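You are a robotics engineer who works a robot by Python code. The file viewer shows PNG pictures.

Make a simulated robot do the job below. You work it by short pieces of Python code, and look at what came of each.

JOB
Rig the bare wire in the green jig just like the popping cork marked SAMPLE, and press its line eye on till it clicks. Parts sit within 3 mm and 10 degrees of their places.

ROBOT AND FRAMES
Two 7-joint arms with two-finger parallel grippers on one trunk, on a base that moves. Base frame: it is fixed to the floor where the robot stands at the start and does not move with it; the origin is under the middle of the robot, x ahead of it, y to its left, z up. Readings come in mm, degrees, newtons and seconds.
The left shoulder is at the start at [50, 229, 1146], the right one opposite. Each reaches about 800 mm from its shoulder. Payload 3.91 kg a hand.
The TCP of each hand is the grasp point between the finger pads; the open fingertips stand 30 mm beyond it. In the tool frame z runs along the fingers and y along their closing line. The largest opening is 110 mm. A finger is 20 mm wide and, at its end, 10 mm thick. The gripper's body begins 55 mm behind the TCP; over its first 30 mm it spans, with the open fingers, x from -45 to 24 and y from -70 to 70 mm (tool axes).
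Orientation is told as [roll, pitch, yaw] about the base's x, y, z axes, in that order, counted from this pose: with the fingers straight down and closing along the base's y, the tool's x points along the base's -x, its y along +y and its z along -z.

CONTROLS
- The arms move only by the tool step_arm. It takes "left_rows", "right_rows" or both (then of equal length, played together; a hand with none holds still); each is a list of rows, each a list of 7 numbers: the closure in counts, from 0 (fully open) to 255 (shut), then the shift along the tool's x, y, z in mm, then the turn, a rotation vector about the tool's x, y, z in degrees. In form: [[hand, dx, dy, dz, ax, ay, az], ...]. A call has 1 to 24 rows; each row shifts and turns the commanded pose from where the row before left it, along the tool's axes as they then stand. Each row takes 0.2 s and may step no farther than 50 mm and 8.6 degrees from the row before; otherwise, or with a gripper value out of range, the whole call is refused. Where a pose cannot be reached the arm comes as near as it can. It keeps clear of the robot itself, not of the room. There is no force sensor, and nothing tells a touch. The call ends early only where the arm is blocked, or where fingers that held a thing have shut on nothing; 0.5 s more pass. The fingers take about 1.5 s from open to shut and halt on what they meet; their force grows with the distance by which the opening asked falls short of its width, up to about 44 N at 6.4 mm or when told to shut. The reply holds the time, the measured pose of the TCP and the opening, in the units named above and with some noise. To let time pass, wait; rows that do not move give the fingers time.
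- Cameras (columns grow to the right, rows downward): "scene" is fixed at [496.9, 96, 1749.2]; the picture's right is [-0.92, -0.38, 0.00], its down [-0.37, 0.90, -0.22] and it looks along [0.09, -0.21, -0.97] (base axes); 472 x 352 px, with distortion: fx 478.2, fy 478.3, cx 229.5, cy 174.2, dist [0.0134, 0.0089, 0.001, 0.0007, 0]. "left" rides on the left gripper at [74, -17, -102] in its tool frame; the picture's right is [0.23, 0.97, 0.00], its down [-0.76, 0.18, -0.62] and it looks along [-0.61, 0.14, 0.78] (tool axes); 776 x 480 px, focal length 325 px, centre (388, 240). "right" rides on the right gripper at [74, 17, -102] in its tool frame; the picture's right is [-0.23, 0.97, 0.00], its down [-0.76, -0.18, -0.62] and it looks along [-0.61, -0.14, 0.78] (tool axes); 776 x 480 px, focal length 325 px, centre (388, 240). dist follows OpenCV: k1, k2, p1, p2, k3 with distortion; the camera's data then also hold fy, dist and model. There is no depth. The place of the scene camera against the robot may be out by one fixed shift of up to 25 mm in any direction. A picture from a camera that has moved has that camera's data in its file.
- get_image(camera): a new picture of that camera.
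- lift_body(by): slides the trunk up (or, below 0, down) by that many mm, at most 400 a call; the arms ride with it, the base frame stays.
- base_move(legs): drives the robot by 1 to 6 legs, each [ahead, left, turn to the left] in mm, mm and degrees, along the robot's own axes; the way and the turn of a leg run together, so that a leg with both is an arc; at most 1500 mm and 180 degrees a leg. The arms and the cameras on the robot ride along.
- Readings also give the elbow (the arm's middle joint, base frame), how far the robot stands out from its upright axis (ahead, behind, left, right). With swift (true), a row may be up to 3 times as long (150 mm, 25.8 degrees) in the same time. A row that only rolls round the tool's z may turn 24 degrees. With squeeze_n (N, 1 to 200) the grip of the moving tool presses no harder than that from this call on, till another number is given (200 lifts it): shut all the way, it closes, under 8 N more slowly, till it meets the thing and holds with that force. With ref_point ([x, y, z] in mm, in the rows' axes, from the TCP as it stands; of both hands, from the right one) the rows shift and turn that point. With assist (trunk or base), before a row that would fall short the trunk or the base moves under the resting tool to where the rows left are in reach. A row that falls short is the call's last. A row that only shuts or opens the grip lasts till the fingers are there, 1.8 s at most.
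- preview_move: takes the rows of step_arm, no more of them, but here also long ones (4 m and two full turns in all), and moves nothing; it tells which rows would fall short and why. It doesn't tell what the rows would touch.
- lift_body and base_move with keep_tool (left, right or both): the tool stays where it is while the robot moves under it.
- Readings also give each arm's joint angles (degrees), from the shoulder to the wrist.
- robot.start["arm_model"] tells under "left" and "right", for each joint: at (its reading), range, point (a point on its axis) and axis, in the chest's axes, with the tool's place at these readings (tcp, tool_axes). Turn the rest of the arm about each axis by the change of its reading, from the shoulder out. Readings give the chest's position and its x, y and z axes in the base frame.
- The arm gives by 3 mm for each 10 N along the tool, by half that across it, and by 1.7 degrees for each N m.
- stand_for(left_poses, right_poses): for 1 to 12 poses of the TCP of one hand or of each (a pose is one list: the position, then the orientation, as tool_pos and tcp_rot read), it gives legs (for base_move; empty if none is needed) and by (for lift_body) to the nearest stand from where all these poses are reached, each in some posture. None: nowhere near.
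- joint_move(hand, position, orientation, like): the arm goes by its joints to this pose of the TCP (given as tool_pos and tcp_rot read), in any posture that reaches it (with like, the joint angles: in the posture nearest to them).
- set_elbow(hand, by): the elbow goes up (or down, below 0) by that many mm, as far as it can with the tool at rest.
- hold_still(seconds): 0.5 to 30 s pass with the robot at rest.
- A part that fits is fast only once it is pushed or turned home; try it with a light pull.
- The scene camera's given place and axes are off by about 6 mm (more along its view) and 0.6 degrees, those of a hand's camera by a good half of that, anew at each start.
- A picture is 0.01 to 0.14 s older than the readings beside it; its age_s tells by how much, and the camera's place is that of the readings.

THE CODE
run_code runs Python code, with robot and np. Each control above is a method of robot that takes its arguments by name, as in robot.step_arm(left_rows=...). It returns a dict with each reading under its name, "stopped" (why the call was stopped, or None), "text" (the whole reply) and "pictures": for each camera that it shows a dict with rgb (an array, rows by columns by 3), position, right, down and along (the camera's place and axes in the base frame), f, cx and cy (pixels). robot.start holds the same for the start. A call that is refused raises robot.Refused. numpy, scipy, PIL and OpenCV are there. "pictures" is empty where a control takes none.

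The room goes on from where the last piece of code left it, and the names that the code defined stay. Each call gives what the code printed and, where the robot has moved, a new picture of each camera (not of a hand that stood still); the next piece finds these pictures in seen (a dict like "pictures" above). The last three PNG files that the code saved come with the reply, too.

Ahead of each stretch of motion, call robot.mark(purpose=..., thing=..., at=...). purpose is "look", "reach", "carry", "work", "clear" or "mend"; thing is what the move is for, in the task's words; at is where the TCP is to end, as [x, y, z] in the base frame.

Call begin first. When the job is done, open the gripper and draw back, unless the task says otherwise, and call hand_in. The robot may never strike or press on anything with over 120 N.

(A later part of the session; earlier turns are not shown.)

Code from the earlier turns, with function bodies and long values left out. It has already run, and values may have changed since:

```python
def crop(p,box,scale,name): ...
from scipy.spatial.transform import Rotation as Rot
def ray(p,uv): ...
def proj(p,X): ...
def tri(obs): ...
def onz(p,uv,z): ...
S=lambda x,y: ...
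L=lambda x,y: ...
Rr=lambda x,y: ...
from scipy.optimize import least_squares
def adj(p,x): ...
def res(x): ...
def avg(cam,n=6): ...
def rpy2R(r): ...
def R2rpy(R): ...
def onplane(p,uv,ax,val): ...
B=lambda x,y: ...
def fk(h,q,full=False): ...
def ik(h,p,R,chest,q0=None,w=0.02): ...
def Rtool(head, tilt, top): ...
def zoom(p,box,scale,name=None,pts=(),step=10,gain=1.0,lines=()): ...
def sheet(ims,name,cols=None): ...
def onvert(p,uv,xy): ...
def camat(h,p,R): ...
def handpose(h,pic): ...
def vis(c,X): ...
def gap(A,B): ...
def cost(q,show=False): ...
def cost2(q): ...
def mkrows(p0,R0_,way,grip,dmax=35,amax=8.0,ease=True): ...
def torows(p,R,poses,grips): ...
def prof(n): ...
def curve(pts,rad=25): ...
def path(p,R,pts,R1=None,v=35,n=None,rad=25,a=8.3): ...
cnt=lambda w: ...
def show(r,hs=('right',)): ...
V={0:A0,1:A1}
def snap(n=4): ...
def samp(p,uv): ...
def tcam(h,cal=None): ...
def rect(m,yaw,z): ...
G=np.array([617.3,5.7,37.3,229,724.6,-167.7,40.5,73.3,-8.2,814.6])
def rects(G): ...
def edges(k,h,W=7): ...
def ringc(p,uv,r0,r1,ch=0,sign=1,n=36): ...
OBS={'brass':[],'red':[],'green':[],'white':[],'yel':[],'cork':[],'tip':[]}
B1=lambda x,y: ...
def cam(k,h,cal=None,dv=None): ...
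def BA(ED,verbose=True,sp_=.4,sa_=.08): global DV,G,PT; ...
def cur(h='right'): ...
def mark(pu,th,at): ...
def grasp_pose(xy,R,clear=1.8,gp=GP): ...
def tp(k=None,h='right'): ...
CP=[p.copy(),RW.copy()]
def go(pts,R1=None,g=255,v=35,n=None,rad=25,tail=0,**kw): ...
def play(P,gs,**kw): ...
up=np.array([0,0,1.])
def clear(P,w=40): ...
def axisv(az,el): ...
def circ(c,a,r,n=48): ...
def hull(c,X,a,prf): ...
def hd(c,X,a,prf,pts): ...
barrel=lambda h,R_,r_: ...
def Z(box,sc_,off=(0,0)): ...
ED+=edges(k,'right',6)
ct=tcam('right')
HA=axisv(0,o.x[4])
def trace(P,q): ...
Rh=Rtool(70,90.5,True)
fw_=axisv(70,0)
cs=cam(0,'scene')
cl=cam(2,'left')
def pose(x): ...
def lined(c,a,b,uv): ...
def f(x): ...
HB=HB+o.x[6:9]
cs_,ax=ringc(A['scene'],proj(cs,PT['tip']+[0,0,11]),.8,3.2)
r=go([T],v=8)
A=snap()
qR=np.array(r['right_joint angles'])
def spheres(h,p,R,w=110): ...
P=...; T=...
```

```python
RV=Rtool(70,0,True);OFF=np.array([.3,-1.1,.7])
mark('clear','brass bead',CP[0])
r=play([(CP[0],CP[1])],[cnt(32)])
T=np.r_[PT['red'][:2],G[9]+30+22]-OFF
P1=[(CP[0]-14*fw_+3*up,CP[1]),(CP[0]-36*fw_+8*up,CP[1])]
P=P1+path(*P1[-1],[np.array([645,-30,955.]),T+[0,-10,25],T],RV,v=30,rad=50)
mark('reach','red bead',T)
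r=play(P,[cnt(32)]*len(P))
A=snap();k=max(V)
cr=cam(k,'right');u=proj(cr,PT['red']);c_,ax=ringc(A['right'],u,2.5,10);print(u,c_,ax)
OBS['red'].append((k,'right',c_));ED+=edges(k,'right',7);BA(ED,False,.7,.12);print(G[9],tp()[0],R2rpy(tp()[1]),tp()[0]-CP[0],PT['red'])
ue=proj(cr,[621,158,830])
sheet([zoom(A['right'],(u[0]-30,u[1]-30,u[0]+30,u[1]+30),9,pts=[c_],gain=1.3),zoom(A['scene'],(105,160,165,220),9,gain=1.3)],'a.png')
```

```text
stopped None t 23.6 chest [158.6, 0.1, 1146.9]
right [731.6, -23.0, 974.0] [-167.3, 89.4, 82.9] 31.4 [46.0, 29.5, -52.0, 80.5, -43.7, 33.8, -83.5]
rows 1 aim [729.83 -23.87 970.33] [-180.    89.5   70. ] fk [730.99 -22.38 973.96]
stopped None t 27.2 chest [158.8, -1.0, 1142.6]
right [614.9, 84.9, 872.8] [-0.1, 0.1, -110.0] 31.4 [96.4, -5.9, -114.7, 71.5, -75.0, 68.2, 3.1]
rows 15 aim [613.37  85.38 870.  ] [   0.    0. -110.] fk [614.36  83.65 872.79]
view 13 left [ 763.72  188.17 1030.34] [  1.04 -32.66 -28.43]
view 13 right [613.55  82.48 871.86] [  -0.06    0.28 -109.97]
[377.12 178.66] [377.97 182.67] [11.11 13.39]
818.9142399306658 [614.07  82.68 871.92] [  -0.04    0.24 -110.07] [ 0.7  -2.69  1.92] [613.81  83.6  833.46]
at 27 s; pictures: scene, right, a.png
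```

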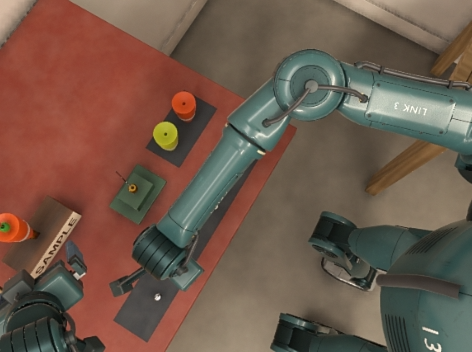

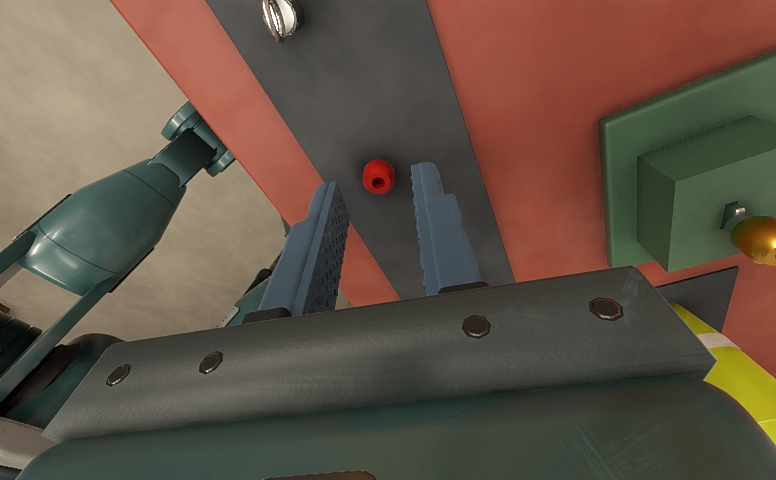

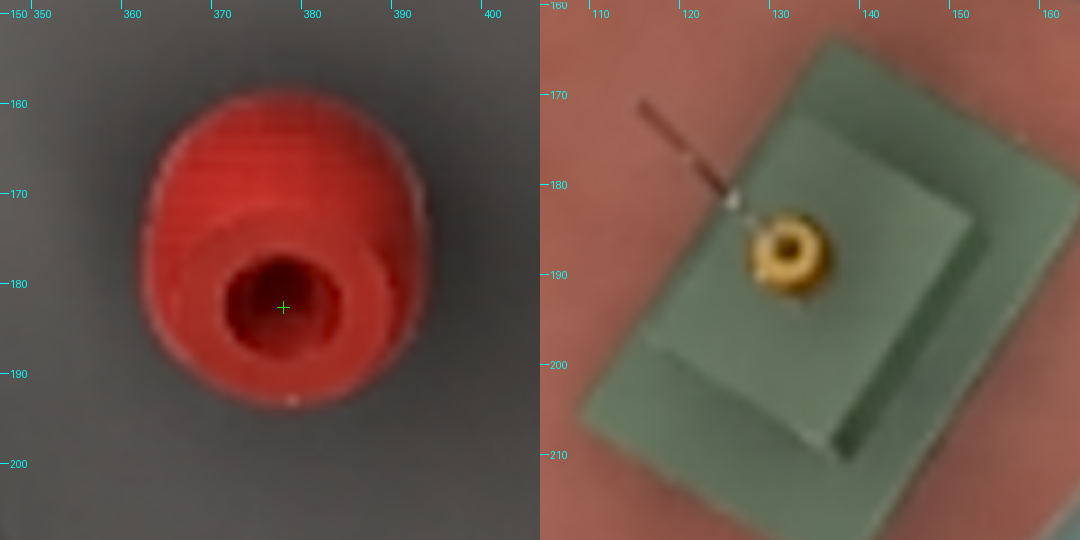

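```python
p,R=tp();print('view7',tp(7)[0][2]-G[9],tp(8)[0][2]-G[9])
want=np.r_[PT['red'][:2],G[9]+31.4];T=CP[0]+want-p
mark('reach','red bead',want)
P=path(CP[0],CP[1],[T],v=10);P+=[P[-1]]*2
r=play(P,[cnt(32)]*(len(P)-1)+[255],squeeze_n=10)
A=snap();k=max(V)
ED+=edges(k,'right',6);BA(ED,False,.7,.12);p,R=tp();print(G[9],p,R2rpy(R),p-CP[0])
cr=cam(k,'right');u=proj(cr,PT['red']);c_,ax=ringc(A['right'],u,2.5,10.5);print(u,c_,ax)
zoom(A['right'],(335,160,425,240),10,'a.png',gain=1.5,pts=[c_],lines=[hull(cr,PT['red']-[0,0,7.2],up,barrel(14.4,7.3,5.5))[1]])
```

```text
view7 31.305287262104116 46.142298574688084
stopped None t 29.8 chest [158.8, -0.9, 1142.6]
right [614.9, 85.6, 852.1] [-0.1, 0.1, -110.0] 14.0 [94.0, -6.9, -115.9, 69.9, -76.2, 66.7, 3.0]
rows 6 aim [613.11  86.29 848.4 ] [   0.    0. -110.] fk [613.47  86.06 851.89]
view 14 left [ 763.72  188.26 1030.23] [  1.02 -32.66 -28.42]
view 14 right [613.32  85.12 850.85] [  -0.15    0.15 -109.98]
818.9956843994287 [613.66  85.08 850.82] [  -0.23    0.13 -109.97] [ 0.55 -1.21  2.42]
[379.87 209.43] [376.65 208.67] [11.15 12.15]
at 30 s; pictures: scene, right, a.png
```

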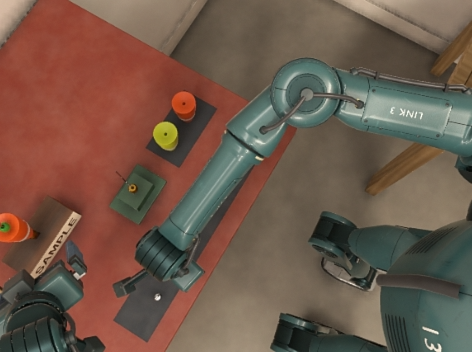

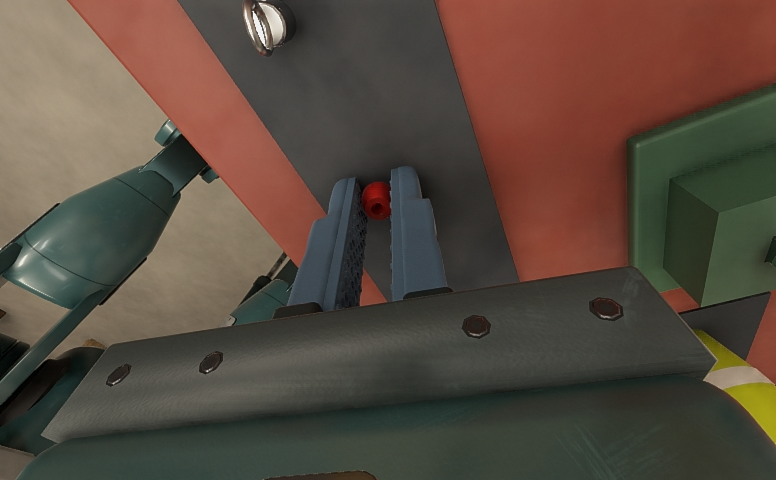

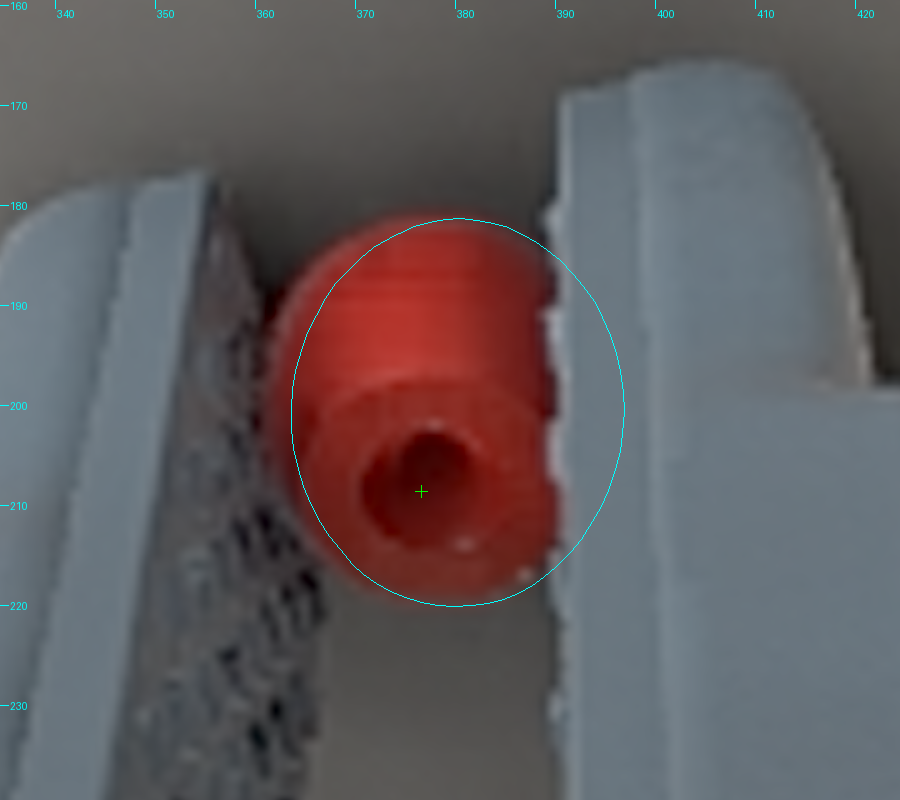

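```python
print(PT['tip'],PT['foot'])
ct=tcam('right');cl=cam(2,'left');cs=cam(0,'scene')
c0=c_.copy();top=onz(cr,c_,PT['red'][2]);HT=R.T@(top-p);HB=R.T@(np.r_[top[:2],G[9]]-p);print(HT,HB)
OFF=np.array([1.0,-1.4,1.5])
T=PT['tip']+7*up-RV@HB-OFF
way=[np.array([635,5,945.]),np.r_[690,-15,T[2]+3],T]
P=path(CP[0]+15*up,RV,way,v=30,rad=40);cc_=clear(P,14);print(cc_)
if min(cc_[2])>30:
    mark('carry','red bead',T)
    r=go([CP[0]+15*up],v=8)
    pic=avg('right',3);c1,_=ringc(pic,c0,2.5,10.5);print('creep',c1-c0)
    if r['stopped'] is None and np.linalg.norm(c1-c0)<1 and r['right_width']>13.5:
        r=go(way,v=30,rad=40)
    A=snap();k=max(V);p,R=tp();cr=cam(k,'right')
    print(ringc(A['right'],c0,2.5,10.5))
    sheet([zoom(A['right'],(340,120,410,230),8,pts=[proj(cr,PT['tip']),proj(cr,p+R@HB)],gain=1.3),zoom(A['left'],(0,140,80,250),8,pts=[proj(cl,PT['tip']),proj(cl,p+R@HB),proj(cl,p+R@HT)],gain=1.3)],'a.png')
```

```text
[ 739.28   -3.49 1005.87] [739.09  -3.57 860.86]
[-0.73 -0.58 17.28] [-0.76 -0.52 31.82]
[[69.0, 58.0, 46.0, 34.0, 30.0, 38.0, 47.0, 33.0, 16.0, 5.0, 8.0], [134.0, 124.0, 118.0, 118.0, 113.0, 112.0, 118.0, 128.0, 138.0, 142.0, 145.0], [50.0, 37.0, 31.0, 34.0, 40.0, 43.0, 44.0, 53.0, 63.0, 66.0, 69.0]]
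stopped None t 30.7 chest [158.8, -0.9, 1142.6]
right [613.3, 86.1, 867.3] [-0.1, 0.1, -110.0] 14.0 [95.6, -6.4, -114.9, 70.9, -75.4, 67.9, 3.2]
rows 3 aim [613.11  86.29 863.4 ] [   0.    0. -110.] fk [613.27  86.02 866.74]
creep [-0.13 -0.06]
stopped None t 33.4 chest [158.5, -0.4, 1146.4]
right [740.7, -0.8, 1047.3] [-0.3, 0.2, -110.0] 14.0 [105.7, -3.8, -106.6, 40.7, -66.3, 90.8, -27.7]
rows 11 aim [ 739.03   -1.56 1043.2 ] [   0.    0. -110.] fk [ 739.88   -0.54 1046.5 ]
view 15 left [ 763.82  188.17 1030.34] [  1.03 -32.66 -28.43]
view 15 right [ 740.22   -0.53 1046.13] [  -0.29    0.05 -109.89]
(array([377.82, 211.86]), array([16.2 , 17.42]))
at 33 s; pictures: scene, right, a.png
```

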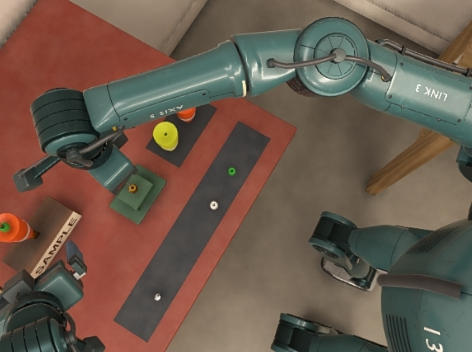

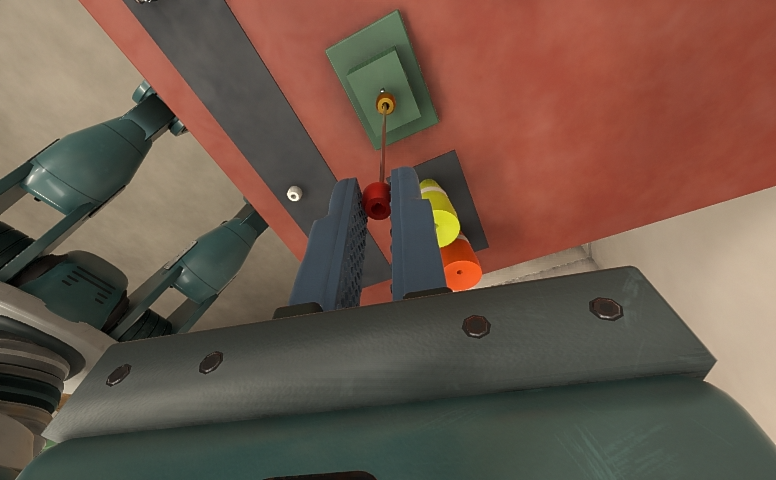

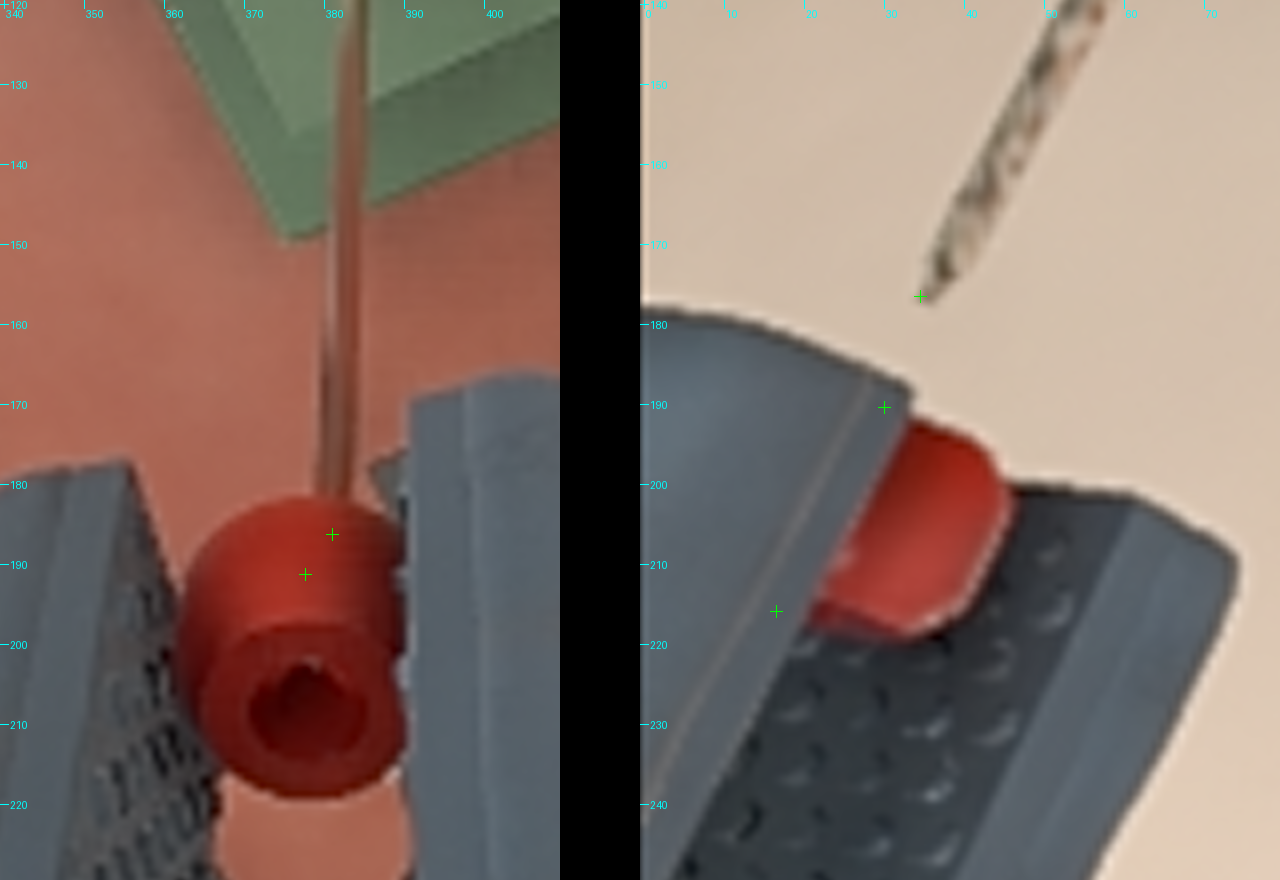

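```python
def wirepts(pic,pred,vs,W=7):
    out=[]
    for v in vs:
        u0=np.interp(v,pred[:,1],pred[:,0]);us=np.arange(-W,W+.01,.1)
        col=np.mean([samp(pic,np.c_[np.interp(v+d,pred[:,1],pred[:,0])+us,np.full_like(us,v+d)]) for d in range(-2,3)],0)
        bg=np.linspace(col[:12].mean(0),col[-12:].mean(0),len(us));d=np.abs(col-bg).sum(1)
        ix=np.where(d>.35*d.max())[0];out.append((u0+(us[ix[0]]+us[ix[-1]])/2,v,us[ix[-1]]-us[ix[0]]))
    return np.array(out)
def fitpose(k,wire,lpts,sil=None,prf=None,base=None,useedges=True):
    p0,R0_=V[k]['right']['hp'];E=edges(k,'right',6) if useedges else [];Q=rects(G)
    def pose(x): return p0+x[:3],Rot.from_rotvec(np.radians(x[3:6])).as_matrix()@R0_
    def f(x):
        p,R=pose(x);tl=lambda X:R.T@(X-p)
        r=[x[:3]/1.5,x[3:6]/.15]
        if len(wire): r.append(lined(ct,tl(PT['tip']),tl(PT['foot']),np.array(wire)[:,:2])/.5)
        r+=[(proj(cl,p+R@np.array(X))-uv)/.8 for X,uv in lpts]
        if sil is not None: r.append(hd(cl,p+R@base,-R[:,2],prf,sil)/1.)
        for _,_,mi,e,P in E: r.append([lined(ct,tl(Q[mi][e]),tl(Q[mi][(e+1)%4]),P).mean()/.3])
        return np.concatenate(r)
    o=least_squares(f,np.zeros(6)+.02,diff_step=1e-3,loss='soft_l1');p,R=pose(o.x)
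    print('dx',o.x,'res',np.round(o.fun[6:],1));print('hand',p,R2rpy(R),'minus cmd',p-CP[0],'bottom-tip',p+R@HB-PT['tip']);return p,R
k=15;cr=cam(k,'right');wp_=wirepts(V[k]['right'],proj(cr,[PT['foot'],PT['tip']]),[125,138,160,168,174],5.5);print(wp_)
z_=Z((0,140),8,(640,0));silL=z_([(915,416),(955,430),(990,455),(1013,495),(1005,545),(968,605),(930,635),(890,643)])
p,R=fitpose(k,wp_,[([9.6,-7.7,29.8],(33.9,188.0)),([9.6,7.7,29.8],(61.5,201.3))])
p,R=fitpose(k,wp_,[],silL,barrel(14.4,7.3,5.5),(HB+HT)/2)
```

```text
[[383.77 125.     3.7 ]
 [383.51 138.     4.6 ]
 [383.01 160.     3.1 ]
 [381.93 168.     4.9 ]
 [381.85 174.     4.9 ]]
dx [-0.56 -0.46 -0.75 -0.13 -0.04  0.03] res [-0.3  0.3  1.1 -0.3  0.  -0.2  0.1 -0.1  0.2  0.7  0.8  0.2 -0.7  2.1]
hand [ 739.66   -0.99 1045.37] [  -0.2    -0.06 -109.86] minus cmd [0.63 0.57 2.18] bottom-tip [-0.49  1.97  7.68]
dx [ 0.16  0.52  1.02 -0.12 -0.07 -0.12] res [-0.2  0.3  1.2 -0.3  0.  -0.5 -0.4 -1.1  0.9  0.8  0.4 -0.2 -2.2  0.7  0.6  1.3  0.2  3. ]
hand [ 740.38   -0.01 1047.15] [  -0.18   -0.04 -110.01] minus cmd [1.35 1.55 3.95] bottom-tip [0.24 2.97 9.45]
at 33 s; pictures: none, as the robot has not moved
```

```python
def shiftL(k0,k1,box,guess):
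    a=V[k0]['left']['rgbf'];b=V[k1]['left']
    x0,y0,x1,y1=box;gx,gy=np.meshgrid(np.arange(x0,x1),np.arange(y0,y1));uv=np.stack([gx,gy],-1).astype(float);t=a[y0:y1,x0:x1]
    o=least_squares(lambda d:(samp(b,uv+d[:2])*d[2]-t).ravel()/8,np.r_[guess,1],loss='soft_l1',diff_step=1e-2);return o.x[:2]
d=np.array([.3,-2.1,-5.5]);T=CP[0]+d
mark('carry','red bead',T)
r=go([T],v=3.5)
A=snap();k=max(V);pp=p+d
C1,C2=[9.6,-7.7,29.8],[9.6,7.7,29.8]
u1=np.array([33.9,188.0]);u2=np.array([61.5,201.3])
u1n=u1+shiftL(15,k,(18,178,33,200),proj(cl,pp+R@C1)-u1);u2n=u2+shiftL(15,k,(50,194,78,218),proj(cl,pp+R@C2)-u2);print(u1n,u2n)
wp_=wirepts(A['right'],proj(ct,[R.T@(PT[n]-pp) for n in('foot','tip')]),[125,138,160,168,174],6.5);print(wp_)
p,R=fitpose(k,wp_,[(C1,u1n),(C2,u2n)])
sheet([zoom(A['right'],(340,120,410,230),8,lines=[proj(ct,[HB,HB+[0,0,60]])],gain=1.3),zoom(A['left'],(0,140,80,250),8,pts=[u1n,u2n],lines=[hull(cl,np.r_[PT['tip'][:2],(p+R@HB)[2]+7.2],up,barrel(14.4,7.3,5.5))[1]],gain=1.3)],'a.png')
```

```text
stopped None t 34.1 chest [158.5, -0.4, 1146.4]
right [739.4, -3.7, 1040.4] [-0.1, 0.2, -110.0] 14.0 [105.3, -2.9, -106.9, 42.2, -66.6, 89.9, -27.2]
rows 2 aim [ 739.33   -3.66 1037.7 ] [   0.    0. -110.] fk [ 739.89   -3.81 1039.66]
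view 16 left [ 763.71  188.36 1030.22] [  1.01 -32.66 -28.42]
view 16 right [ 741.4    -3.75 1039.9 ] [  -0.11    0.1  -110.03]
[ 36.13 177.19] [ 63.97 192.19]
[[380.95 125.     3.3 ]
 [380.15 138.     4.8 ]
 [378.89 160.     5.2 ]
 [378.14 168.     4.4 ]
 [377.99 174.     4.2 ]]
dx [-1.64 -0.12 -0.69 -0.05 -0.12  0.11] res [ 0.4  0.3  0.3 -0.3  0.   0.5  0.8 -0.7 -0.4  0.5  0.6  0.3 -1.2  1. ]
hand [ 739.76   -3.87 1039.21] [   0.02    0.09 -109.91] minus cmd [ 0.43 -0.21  1.52] bottom-tip [-0.25 -0.87  1.51]
at 34 s; pictures: scene, right, a.png
```

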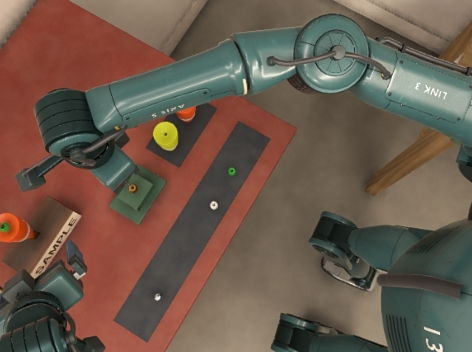

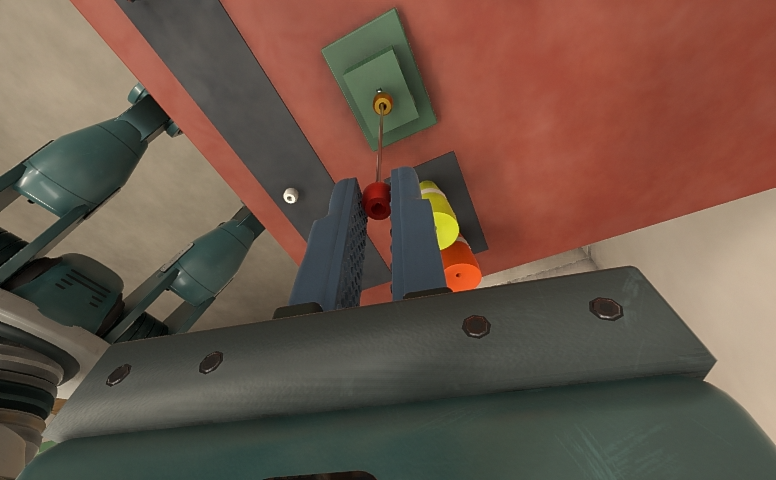

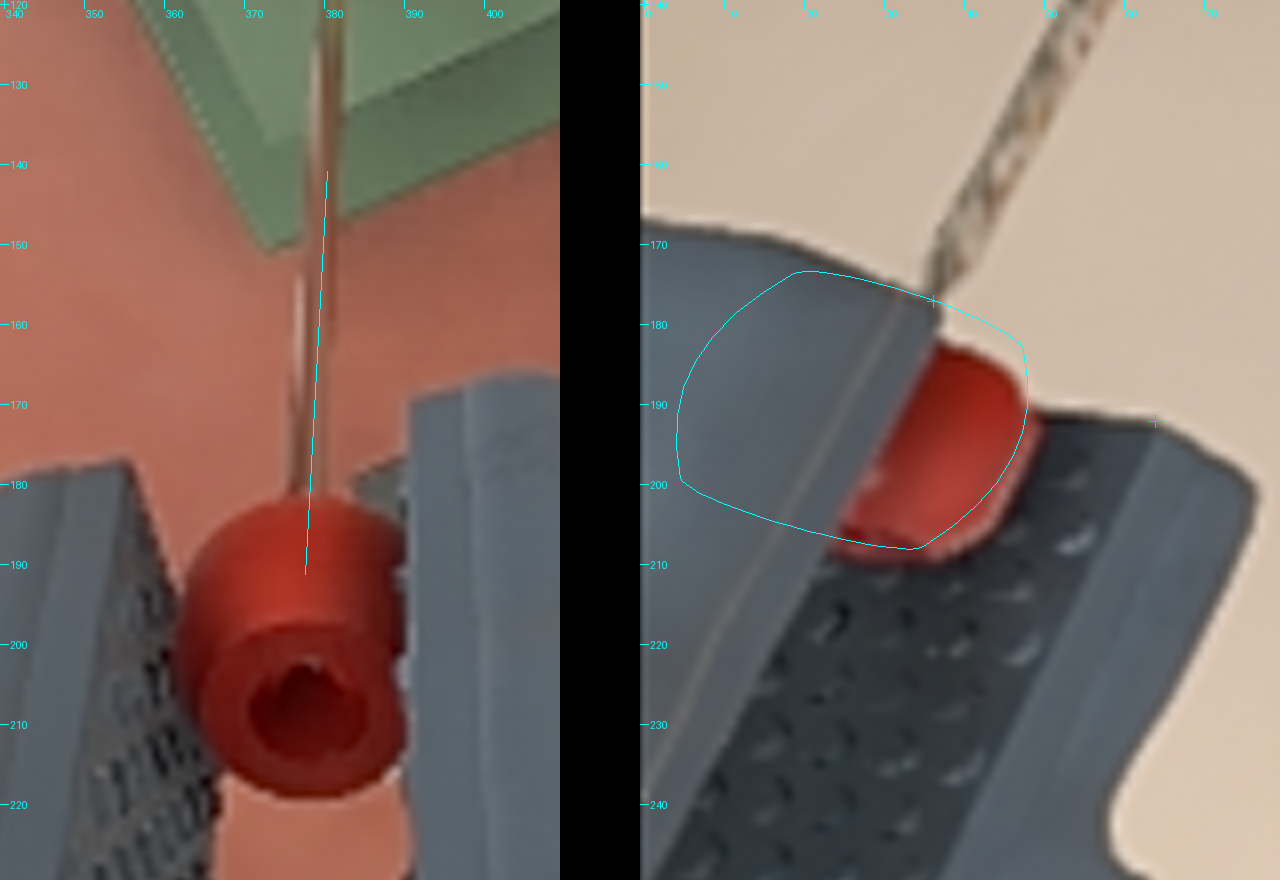

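```python
def heldshift(a,b,box):
    x0,y0,x1,y1=box;gx,gy=np.meshgrid(np.arange(x0,x1),np.arange(y0,y1));uv=np.stack([gx,gy],-1).astype(float)
    ch=lambda c:c/(c.sum(-1,keepdims=True)+30)
    t=ch(samp(a,uv));best=min(((np.abs(ch(samp(b,uv+(dx,dy)))-t).mean(),dx,dy) for dx in np.arange(-3,3.1,.5) for dy in np.arange(-6,6.1,.5)));return np.array(best[1:])
T=CP[0]+[0,.2,-8.5]
mark('carry','red bead',T+[0,0,-58])
r=go([T],v=3.5)
A=snap();k=max(V);sh=heldshift(V[k-1]['right'],A['right'],(362,176,388,224));print(sh)
sheet([zoom(A['right'],(340,120,410,230),8,lines=[proj(ct,[HB,HB+[0,0,60]])],gain=1.3),zoom(A['left'],(0,120,90,230),8,gain=1.3)],'a.png')
if np.abs(sh).max()<=.5 and A['right']['hp'][0][2]<CP[0][2]+4:
    r=go([CP[0]-20*up],v=7)
    A=snap();k=max(V)
    sheet([zoom(A['right'],(340,140,410,260),7,lines=[proj(ct,[HB,HB+[0,0,60]])],gain=1.3),zoom(A['left'],(10,90,110,210),7,gain=1.3)],'b.png')
```

```text
stopped None t 35.2 chest [158.5, -0.4, 1146.4]
right [740.8, -3.9, 1032.2] [-0.1, 0.1, -110.1] 14.0 [104.7, -2.6, -107.1, 42.9, -67.0, 89.0, -26.8]
rows 4 aim [ 739.33   -3.46 1029.2 ] [   0.    0. -110.] fk [ 740.38   -4.12 1032.29]
view 17 left [ 763.81  188.37 1030.22] [  1.02 -32.66 -28.41]
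view 17 right [ 739.07   -4.53 1032.06] [  -0.06    0.12 -110.04]
[0. 0.]
stopped None t 36.5 chest [158.5, -0.4, 1146.4]
right [740.6, -3.7, 1012.5] [-0.1, 0.1, -110.0] 14.0 [103.0, -2.0, -107.7, 44.5, -67.8, 86.9, -26.1]
rows 5 aim [ 739.33   -3.46 1009.2 ] [   0.    0. -110.] fk [ 739.87   -4.29 1011.8 ]
view 18 left [ 763.81  188.36 1030.22] [  1.01 -32.66 -28.42]
view 18 right [ 740.01   -5.37 1010.7 ] [  -0.06    0.17 -110.03]
at 37 s; pictures: scene, right, a.png, b.png
```

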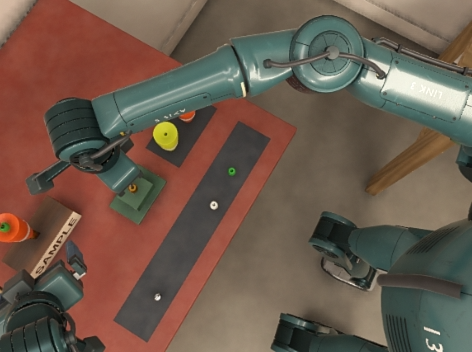

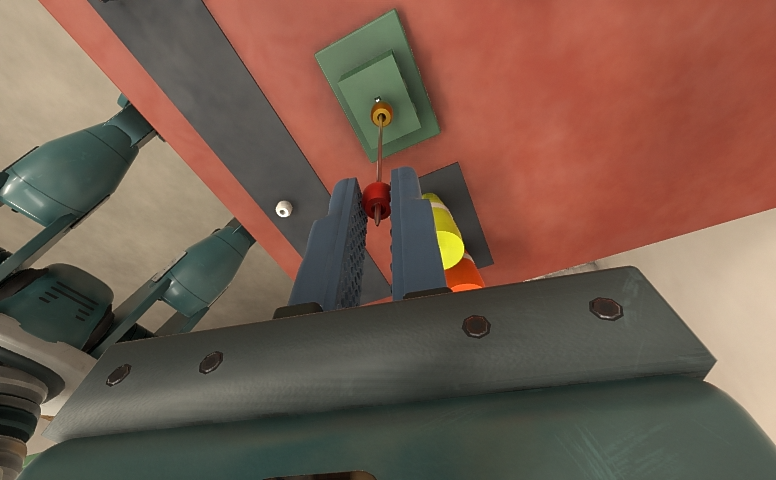

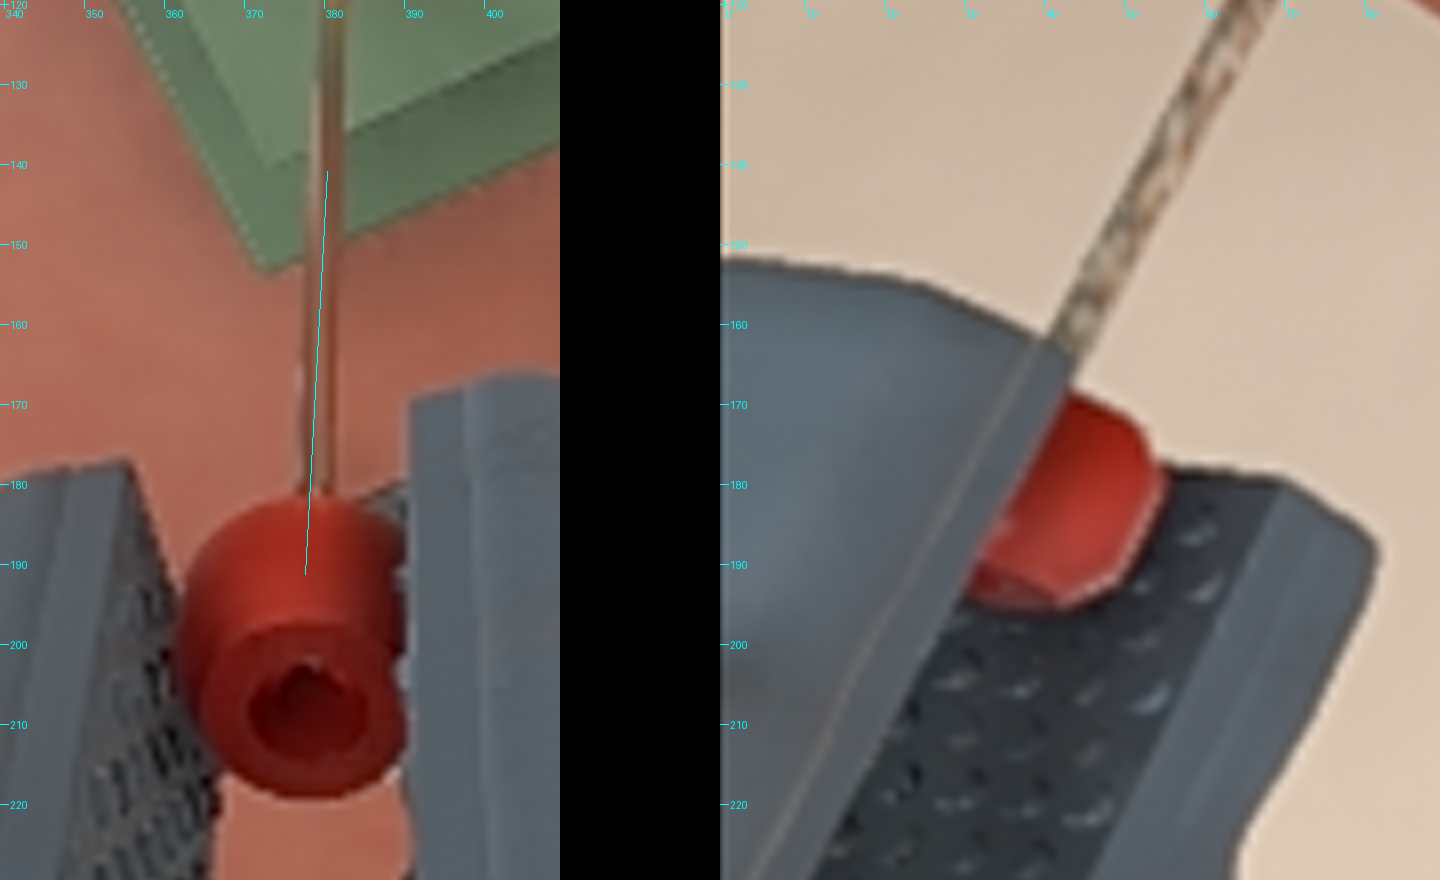

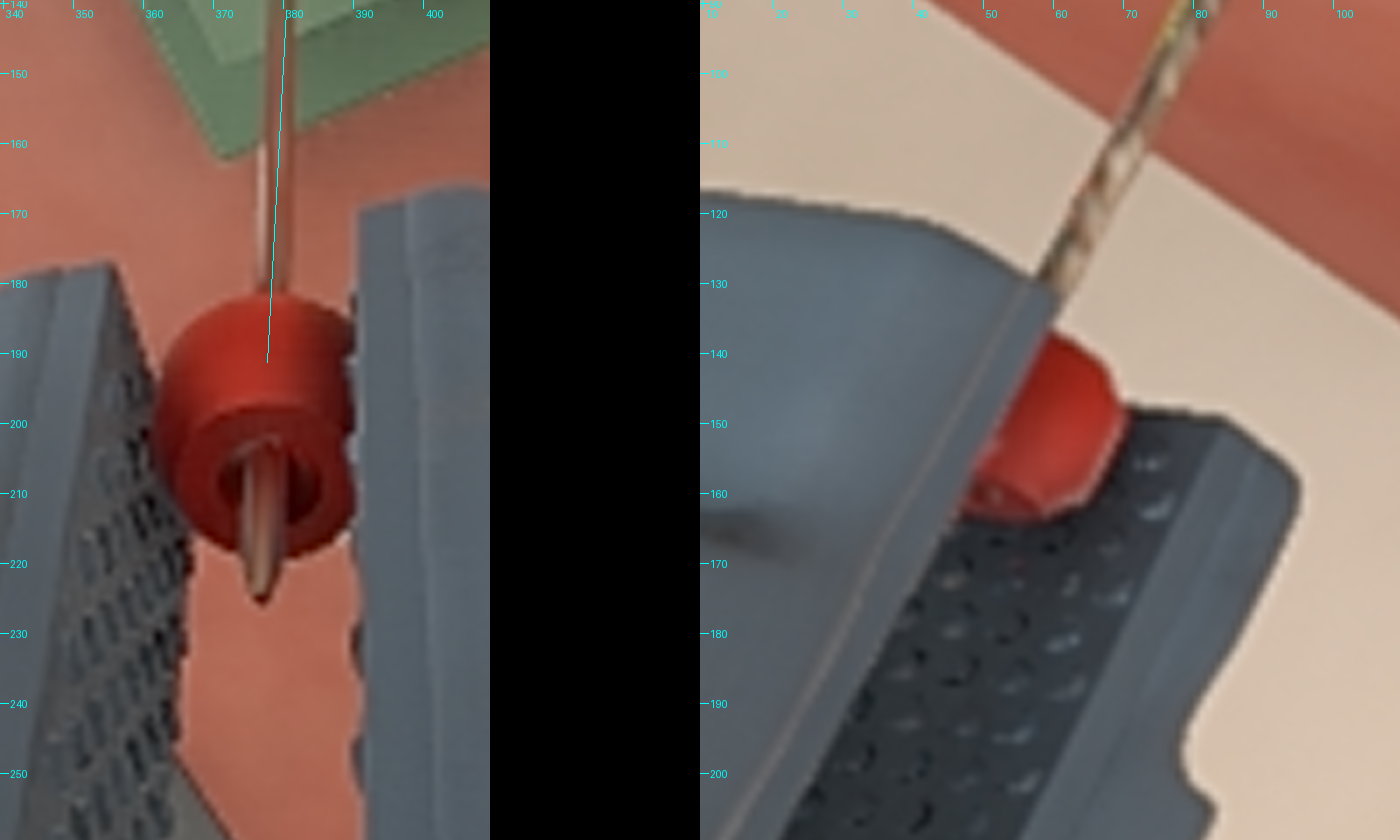

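```python
mark('carry','red bead',CP[0]-38*up)
r=go([CP[0]-38*up],v=12)
if r['stopped'] is None:
    mark('clear','red bead',CP[0])
    r=play([(CP[0],CP[1])],[cnt(30)])
    OFF=np.array([.6,-.8,1.5])
    T=np.r_[PT['cork'][:2],945]-OFF
    mark('reach','orange cork',T)
    r=go([CP[0]-40*fw_,T+[2,25,10],T],g=cnt(62),v=32,rad=30)
    A=snap();k=max(V)
    cr=cam(k,'right');u=proj(cr,PT['cork']);c_,ax=ringc(A['right'],u,2.5,10);print(u,c_,ax)
    sheet([zoom(A['right'],(305,70,455,240),6,pts=[c_,u],gain=1.1),zoom(A['scene'],(105,160,165,220),9,gain=1.3)],'a.png')
```

```text
stopped None t 37.8 chest [158.5, -0.4, 1146.4]
right [741.7, -3.5, 974.5] [-0.1, 0.1, -110.0] 14.0 [99.6, -1.9, -108.9, 45.1, -69.4, 83.5, -25.7]
rows 5 aim [739.33  -3.46 971.2 ] [   0.    0. -110.] fk [741.4   -4.65 974.89]
stopped None t 38.4 chest [158.5, -0.4, 1146.4]
right [741.7, -3.6, 974.5] [-0.1, 0.1, -110.1] 29.9 [99.6, -1.9, -108.9, 45.1, -69.5, 83.5, -25.7]
rows 1 aim [739.33  -3.46 971.2 ] [   0.    0. -110.] fk [741.63  -4.88 974.89]
stopped None t 40.4 chest [158.5, -0.5, 1146.3]
right [717.0, -182.2, 946.6] [-0.1, 0.2, -110.0] 62.1 [103.1, 28.8, -114.4, 74.4, -73.5, 76.2, -28.8]
rows 8 aim [ 714.97 -184.01  943.5 ] [   0.    0. -110.] fk [ 716.12 -184.22  945.84]
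view 19 left [ 763.71  188.26 1030.22] [  1.01 -32.66 -28.41]
view 19 right [ 717.5  -185.14  944.26] [  -0.09    0.13 -109.97]
[375.98 172.85] [379.03 171.95] [11.02 12.57]
at 40 s; pictures: scene, right, a.png
```

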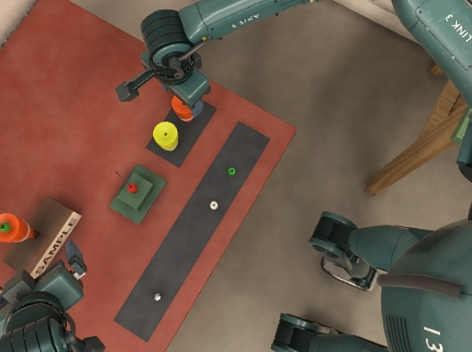

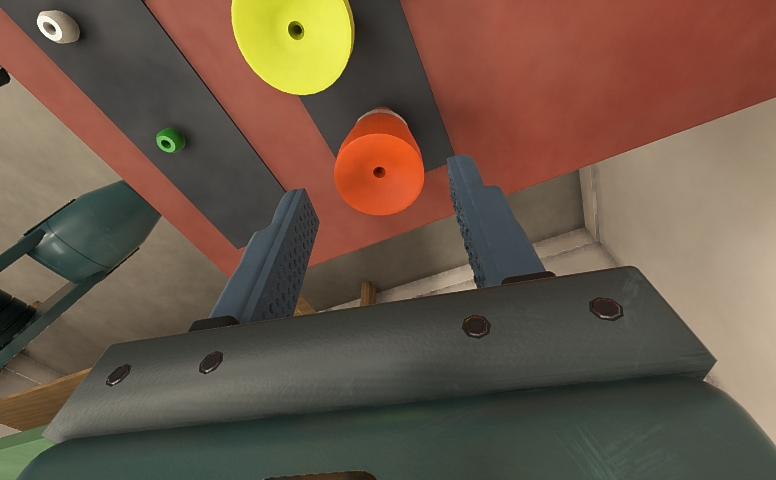

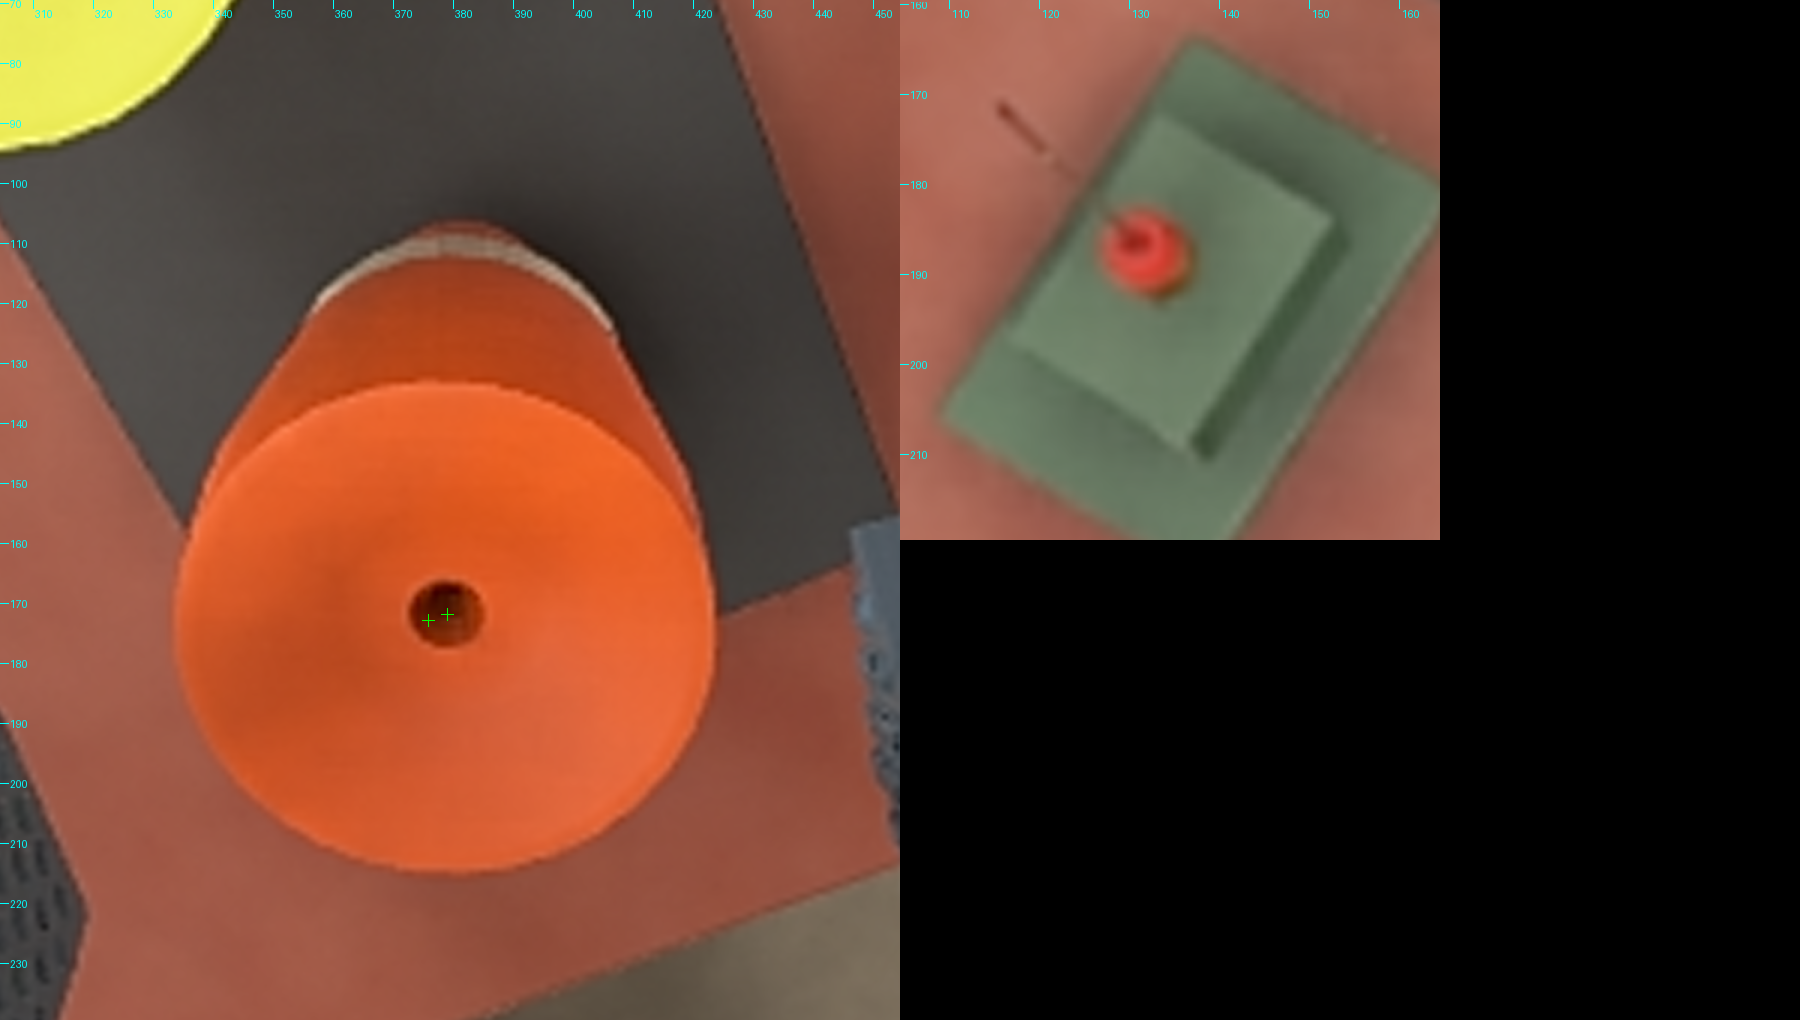

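```python
k=19;OBS['cork'].append((k,'right',c_))
for nm,uv,r0,r1,chn in(('yel',(295.5,30),5,13,1),('green',(166.5,144),2,9,1)):
    c2,ax=ringc(A['right'],uv,r0,r1,chn);print(nm,c2,ax,proj(cr,PT[nm]));OBS[nm].append((k,'right',c2))
ED+=edges(k,'right',7);BA(ED,False,.7,.12);p,R=tp();print(G[9],p,R2rpy(R),p-CP[0],PT)
ct=tcam('right');cl=cam(2,'left');cs=cam(0,'scene');cr=cam(k,'right')
z_=Z((305,70),6);rim=z_([(173,620),(717,625),(445,381),(450,874),(255,445),(635,452),(255,803),(640,800)])
o=least_squares(lambda x:hd(cr,np.r_[PT['cork'][:2]+x[2]*np.array([.94,-.34]),x[0]],up,[(0,x[1])],rim),[897,20,.1],diff_step=1e-5);print(o.x,o.fun);RIM=o.x
print(hd(cr,np.r_[PT['cork'][:2],G[9]],up,[(0,9)],z_([(460,218)])),hd(cr,np.r_[PT['cork'][:2],G[9]],up,[(0,10)],z_([(460,218)])))
SB=tri([(cam(2,'left'),(364,272.5)),(cam(9,'right'),(455.7,78.5))]);print(SB)
for nm,uv,rr in(('eye bottom',(364,272.4),5.5),('eye top',(361,290.6),5.5),('green top',(367,249.3),5),('cork rim',(369,231.3),20),('cork bottom',(381.5,141.3),9),('red bottom',(382,131.5),5.5),('brass bottom',(384.5,115),6)):
    dv_=cl['position'][:2]-SB[0][:2];print(nm,onvert(cl,uv,SB[0][:2]+dv_/np.linalg.norm(dv_)*rr)[2])
P=path(CP[0],CP[1],[np.array([720,-150,1060.]),np.array([738,-30,1098.]),np.array([739,-3.5,1096.])],v=32,rad=50)
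print(robot.preview_move(right_rows=torows(CP[0],CP[1],P,[110]*len(P)))['text'])
```

```text
yel [295.17  30.33] [14.41 19.73] [292.31  30.23]
green [165.54 143.77] [ 6.98 11.25] [162.12 143.72]
818.7013064957483 [ 716.01 -184.33  945.39] [   0.13    0.21 -109.97] [ 1.04 -0.32  1.89] {'brass': array([617.53,  31.67, 835.08]), 'red': array([613.87,  83.64, 833.32]), 'green': array([ 588.47, -114.17,  832.53]), 'white': array([593.6 , -39.33, 832.31]), 'yel': array([ 721.79, -117.09,  893.94]), 'cork': array([ 715.61, -184.76,  894.22]), 'tip': array([ 739.33,   -3.67, 1005.75]), 'foot': array([739.24,  -3.62, 860.68])}
[900.18  22.13  -0.1 ] [-0.16  0.09 -0.28 -0.04  0.14  0.22  0.23 -0.21]
[2.63] [1.08]
(array([ 859.66,  141.75, 1022.28]), [0.705638066614904, 0.705638066614514])
eye bottom 1022.771439468979
eye top 1035.566732957594
green top 1005.734451150196
cork rim 997.5470522666521
cork bottom 916.9486531906176
red bottom 905.0554513865986
brass bottom 888.9291484518635
every row is in reach
at 40 s; pictures: scene
```

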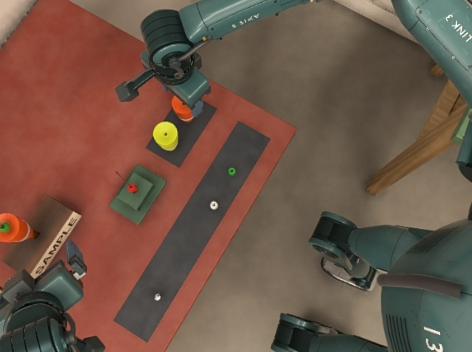

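```python
want=np.r_[PT['cork'][:2],903.5];T=CP[0]+want-p
mark('reach','orange cork',want)
P=path(CP[0],CP[1],[T],v=16);P+=[P[-1]]*2
r=play(P,[cnt(56)]*(len(P)-1)+[255],squeeze_n=12)
A=snap();k=max(V)
ED+=edges(k,'right',6);BA(ED,False,.7,.12);p,R=tp();print(G[9],p,R2rpy(R),p-CP[0])
cr=cam(k,'right');u=proj(cr,PT['cork']);c_,ax=ringc(A['right'],u,3,12);print(u,c_,ax)
CPF=[(0,10.5),(30,17),(38,18.3),(60,21),(81.5,22.1)]
sheet([zoom(A['right'],(295,110,465,290),5.5,pts=[c_,u],lines=[hull(cr,np.r_[PT['cork'][:2],G[9]],up,CPF)[1]]),zoom(A['scene'],(150,75,220,145),8,gain=1.3)],'a.png')
```

```text
stopped None t 42.7 chest [158.5, -0.4, 1146.3]
right [715.8, -184.9, 903.0] [-0.1, 0.1, -110.0] 42.5 [98.8, 28.4, -115.4, 73.7, -75.9, 72.1, -28.6]
rows 6 aim [ 714.57 -184.44  901.61] [   0.    0. -110.] fk [ 715.95 -185.25  903.73]
view 20 left [ 763.71  188.27 1030.22] [  1.02 -32.66 -28.41]
view 20 right [ 716.21 -185.91  901.91] [  -0.09    0.17 -110.08]
818.4491525196669 [ 715.45 -185.71  902.74] [   0.3     0.26 -109.94] [ 0.88 -1.27  1.13]
[376.25 216.92] [376.41 217.85] [12.84 15.84]
at 43 s; pictures: scene, right, a.png
```

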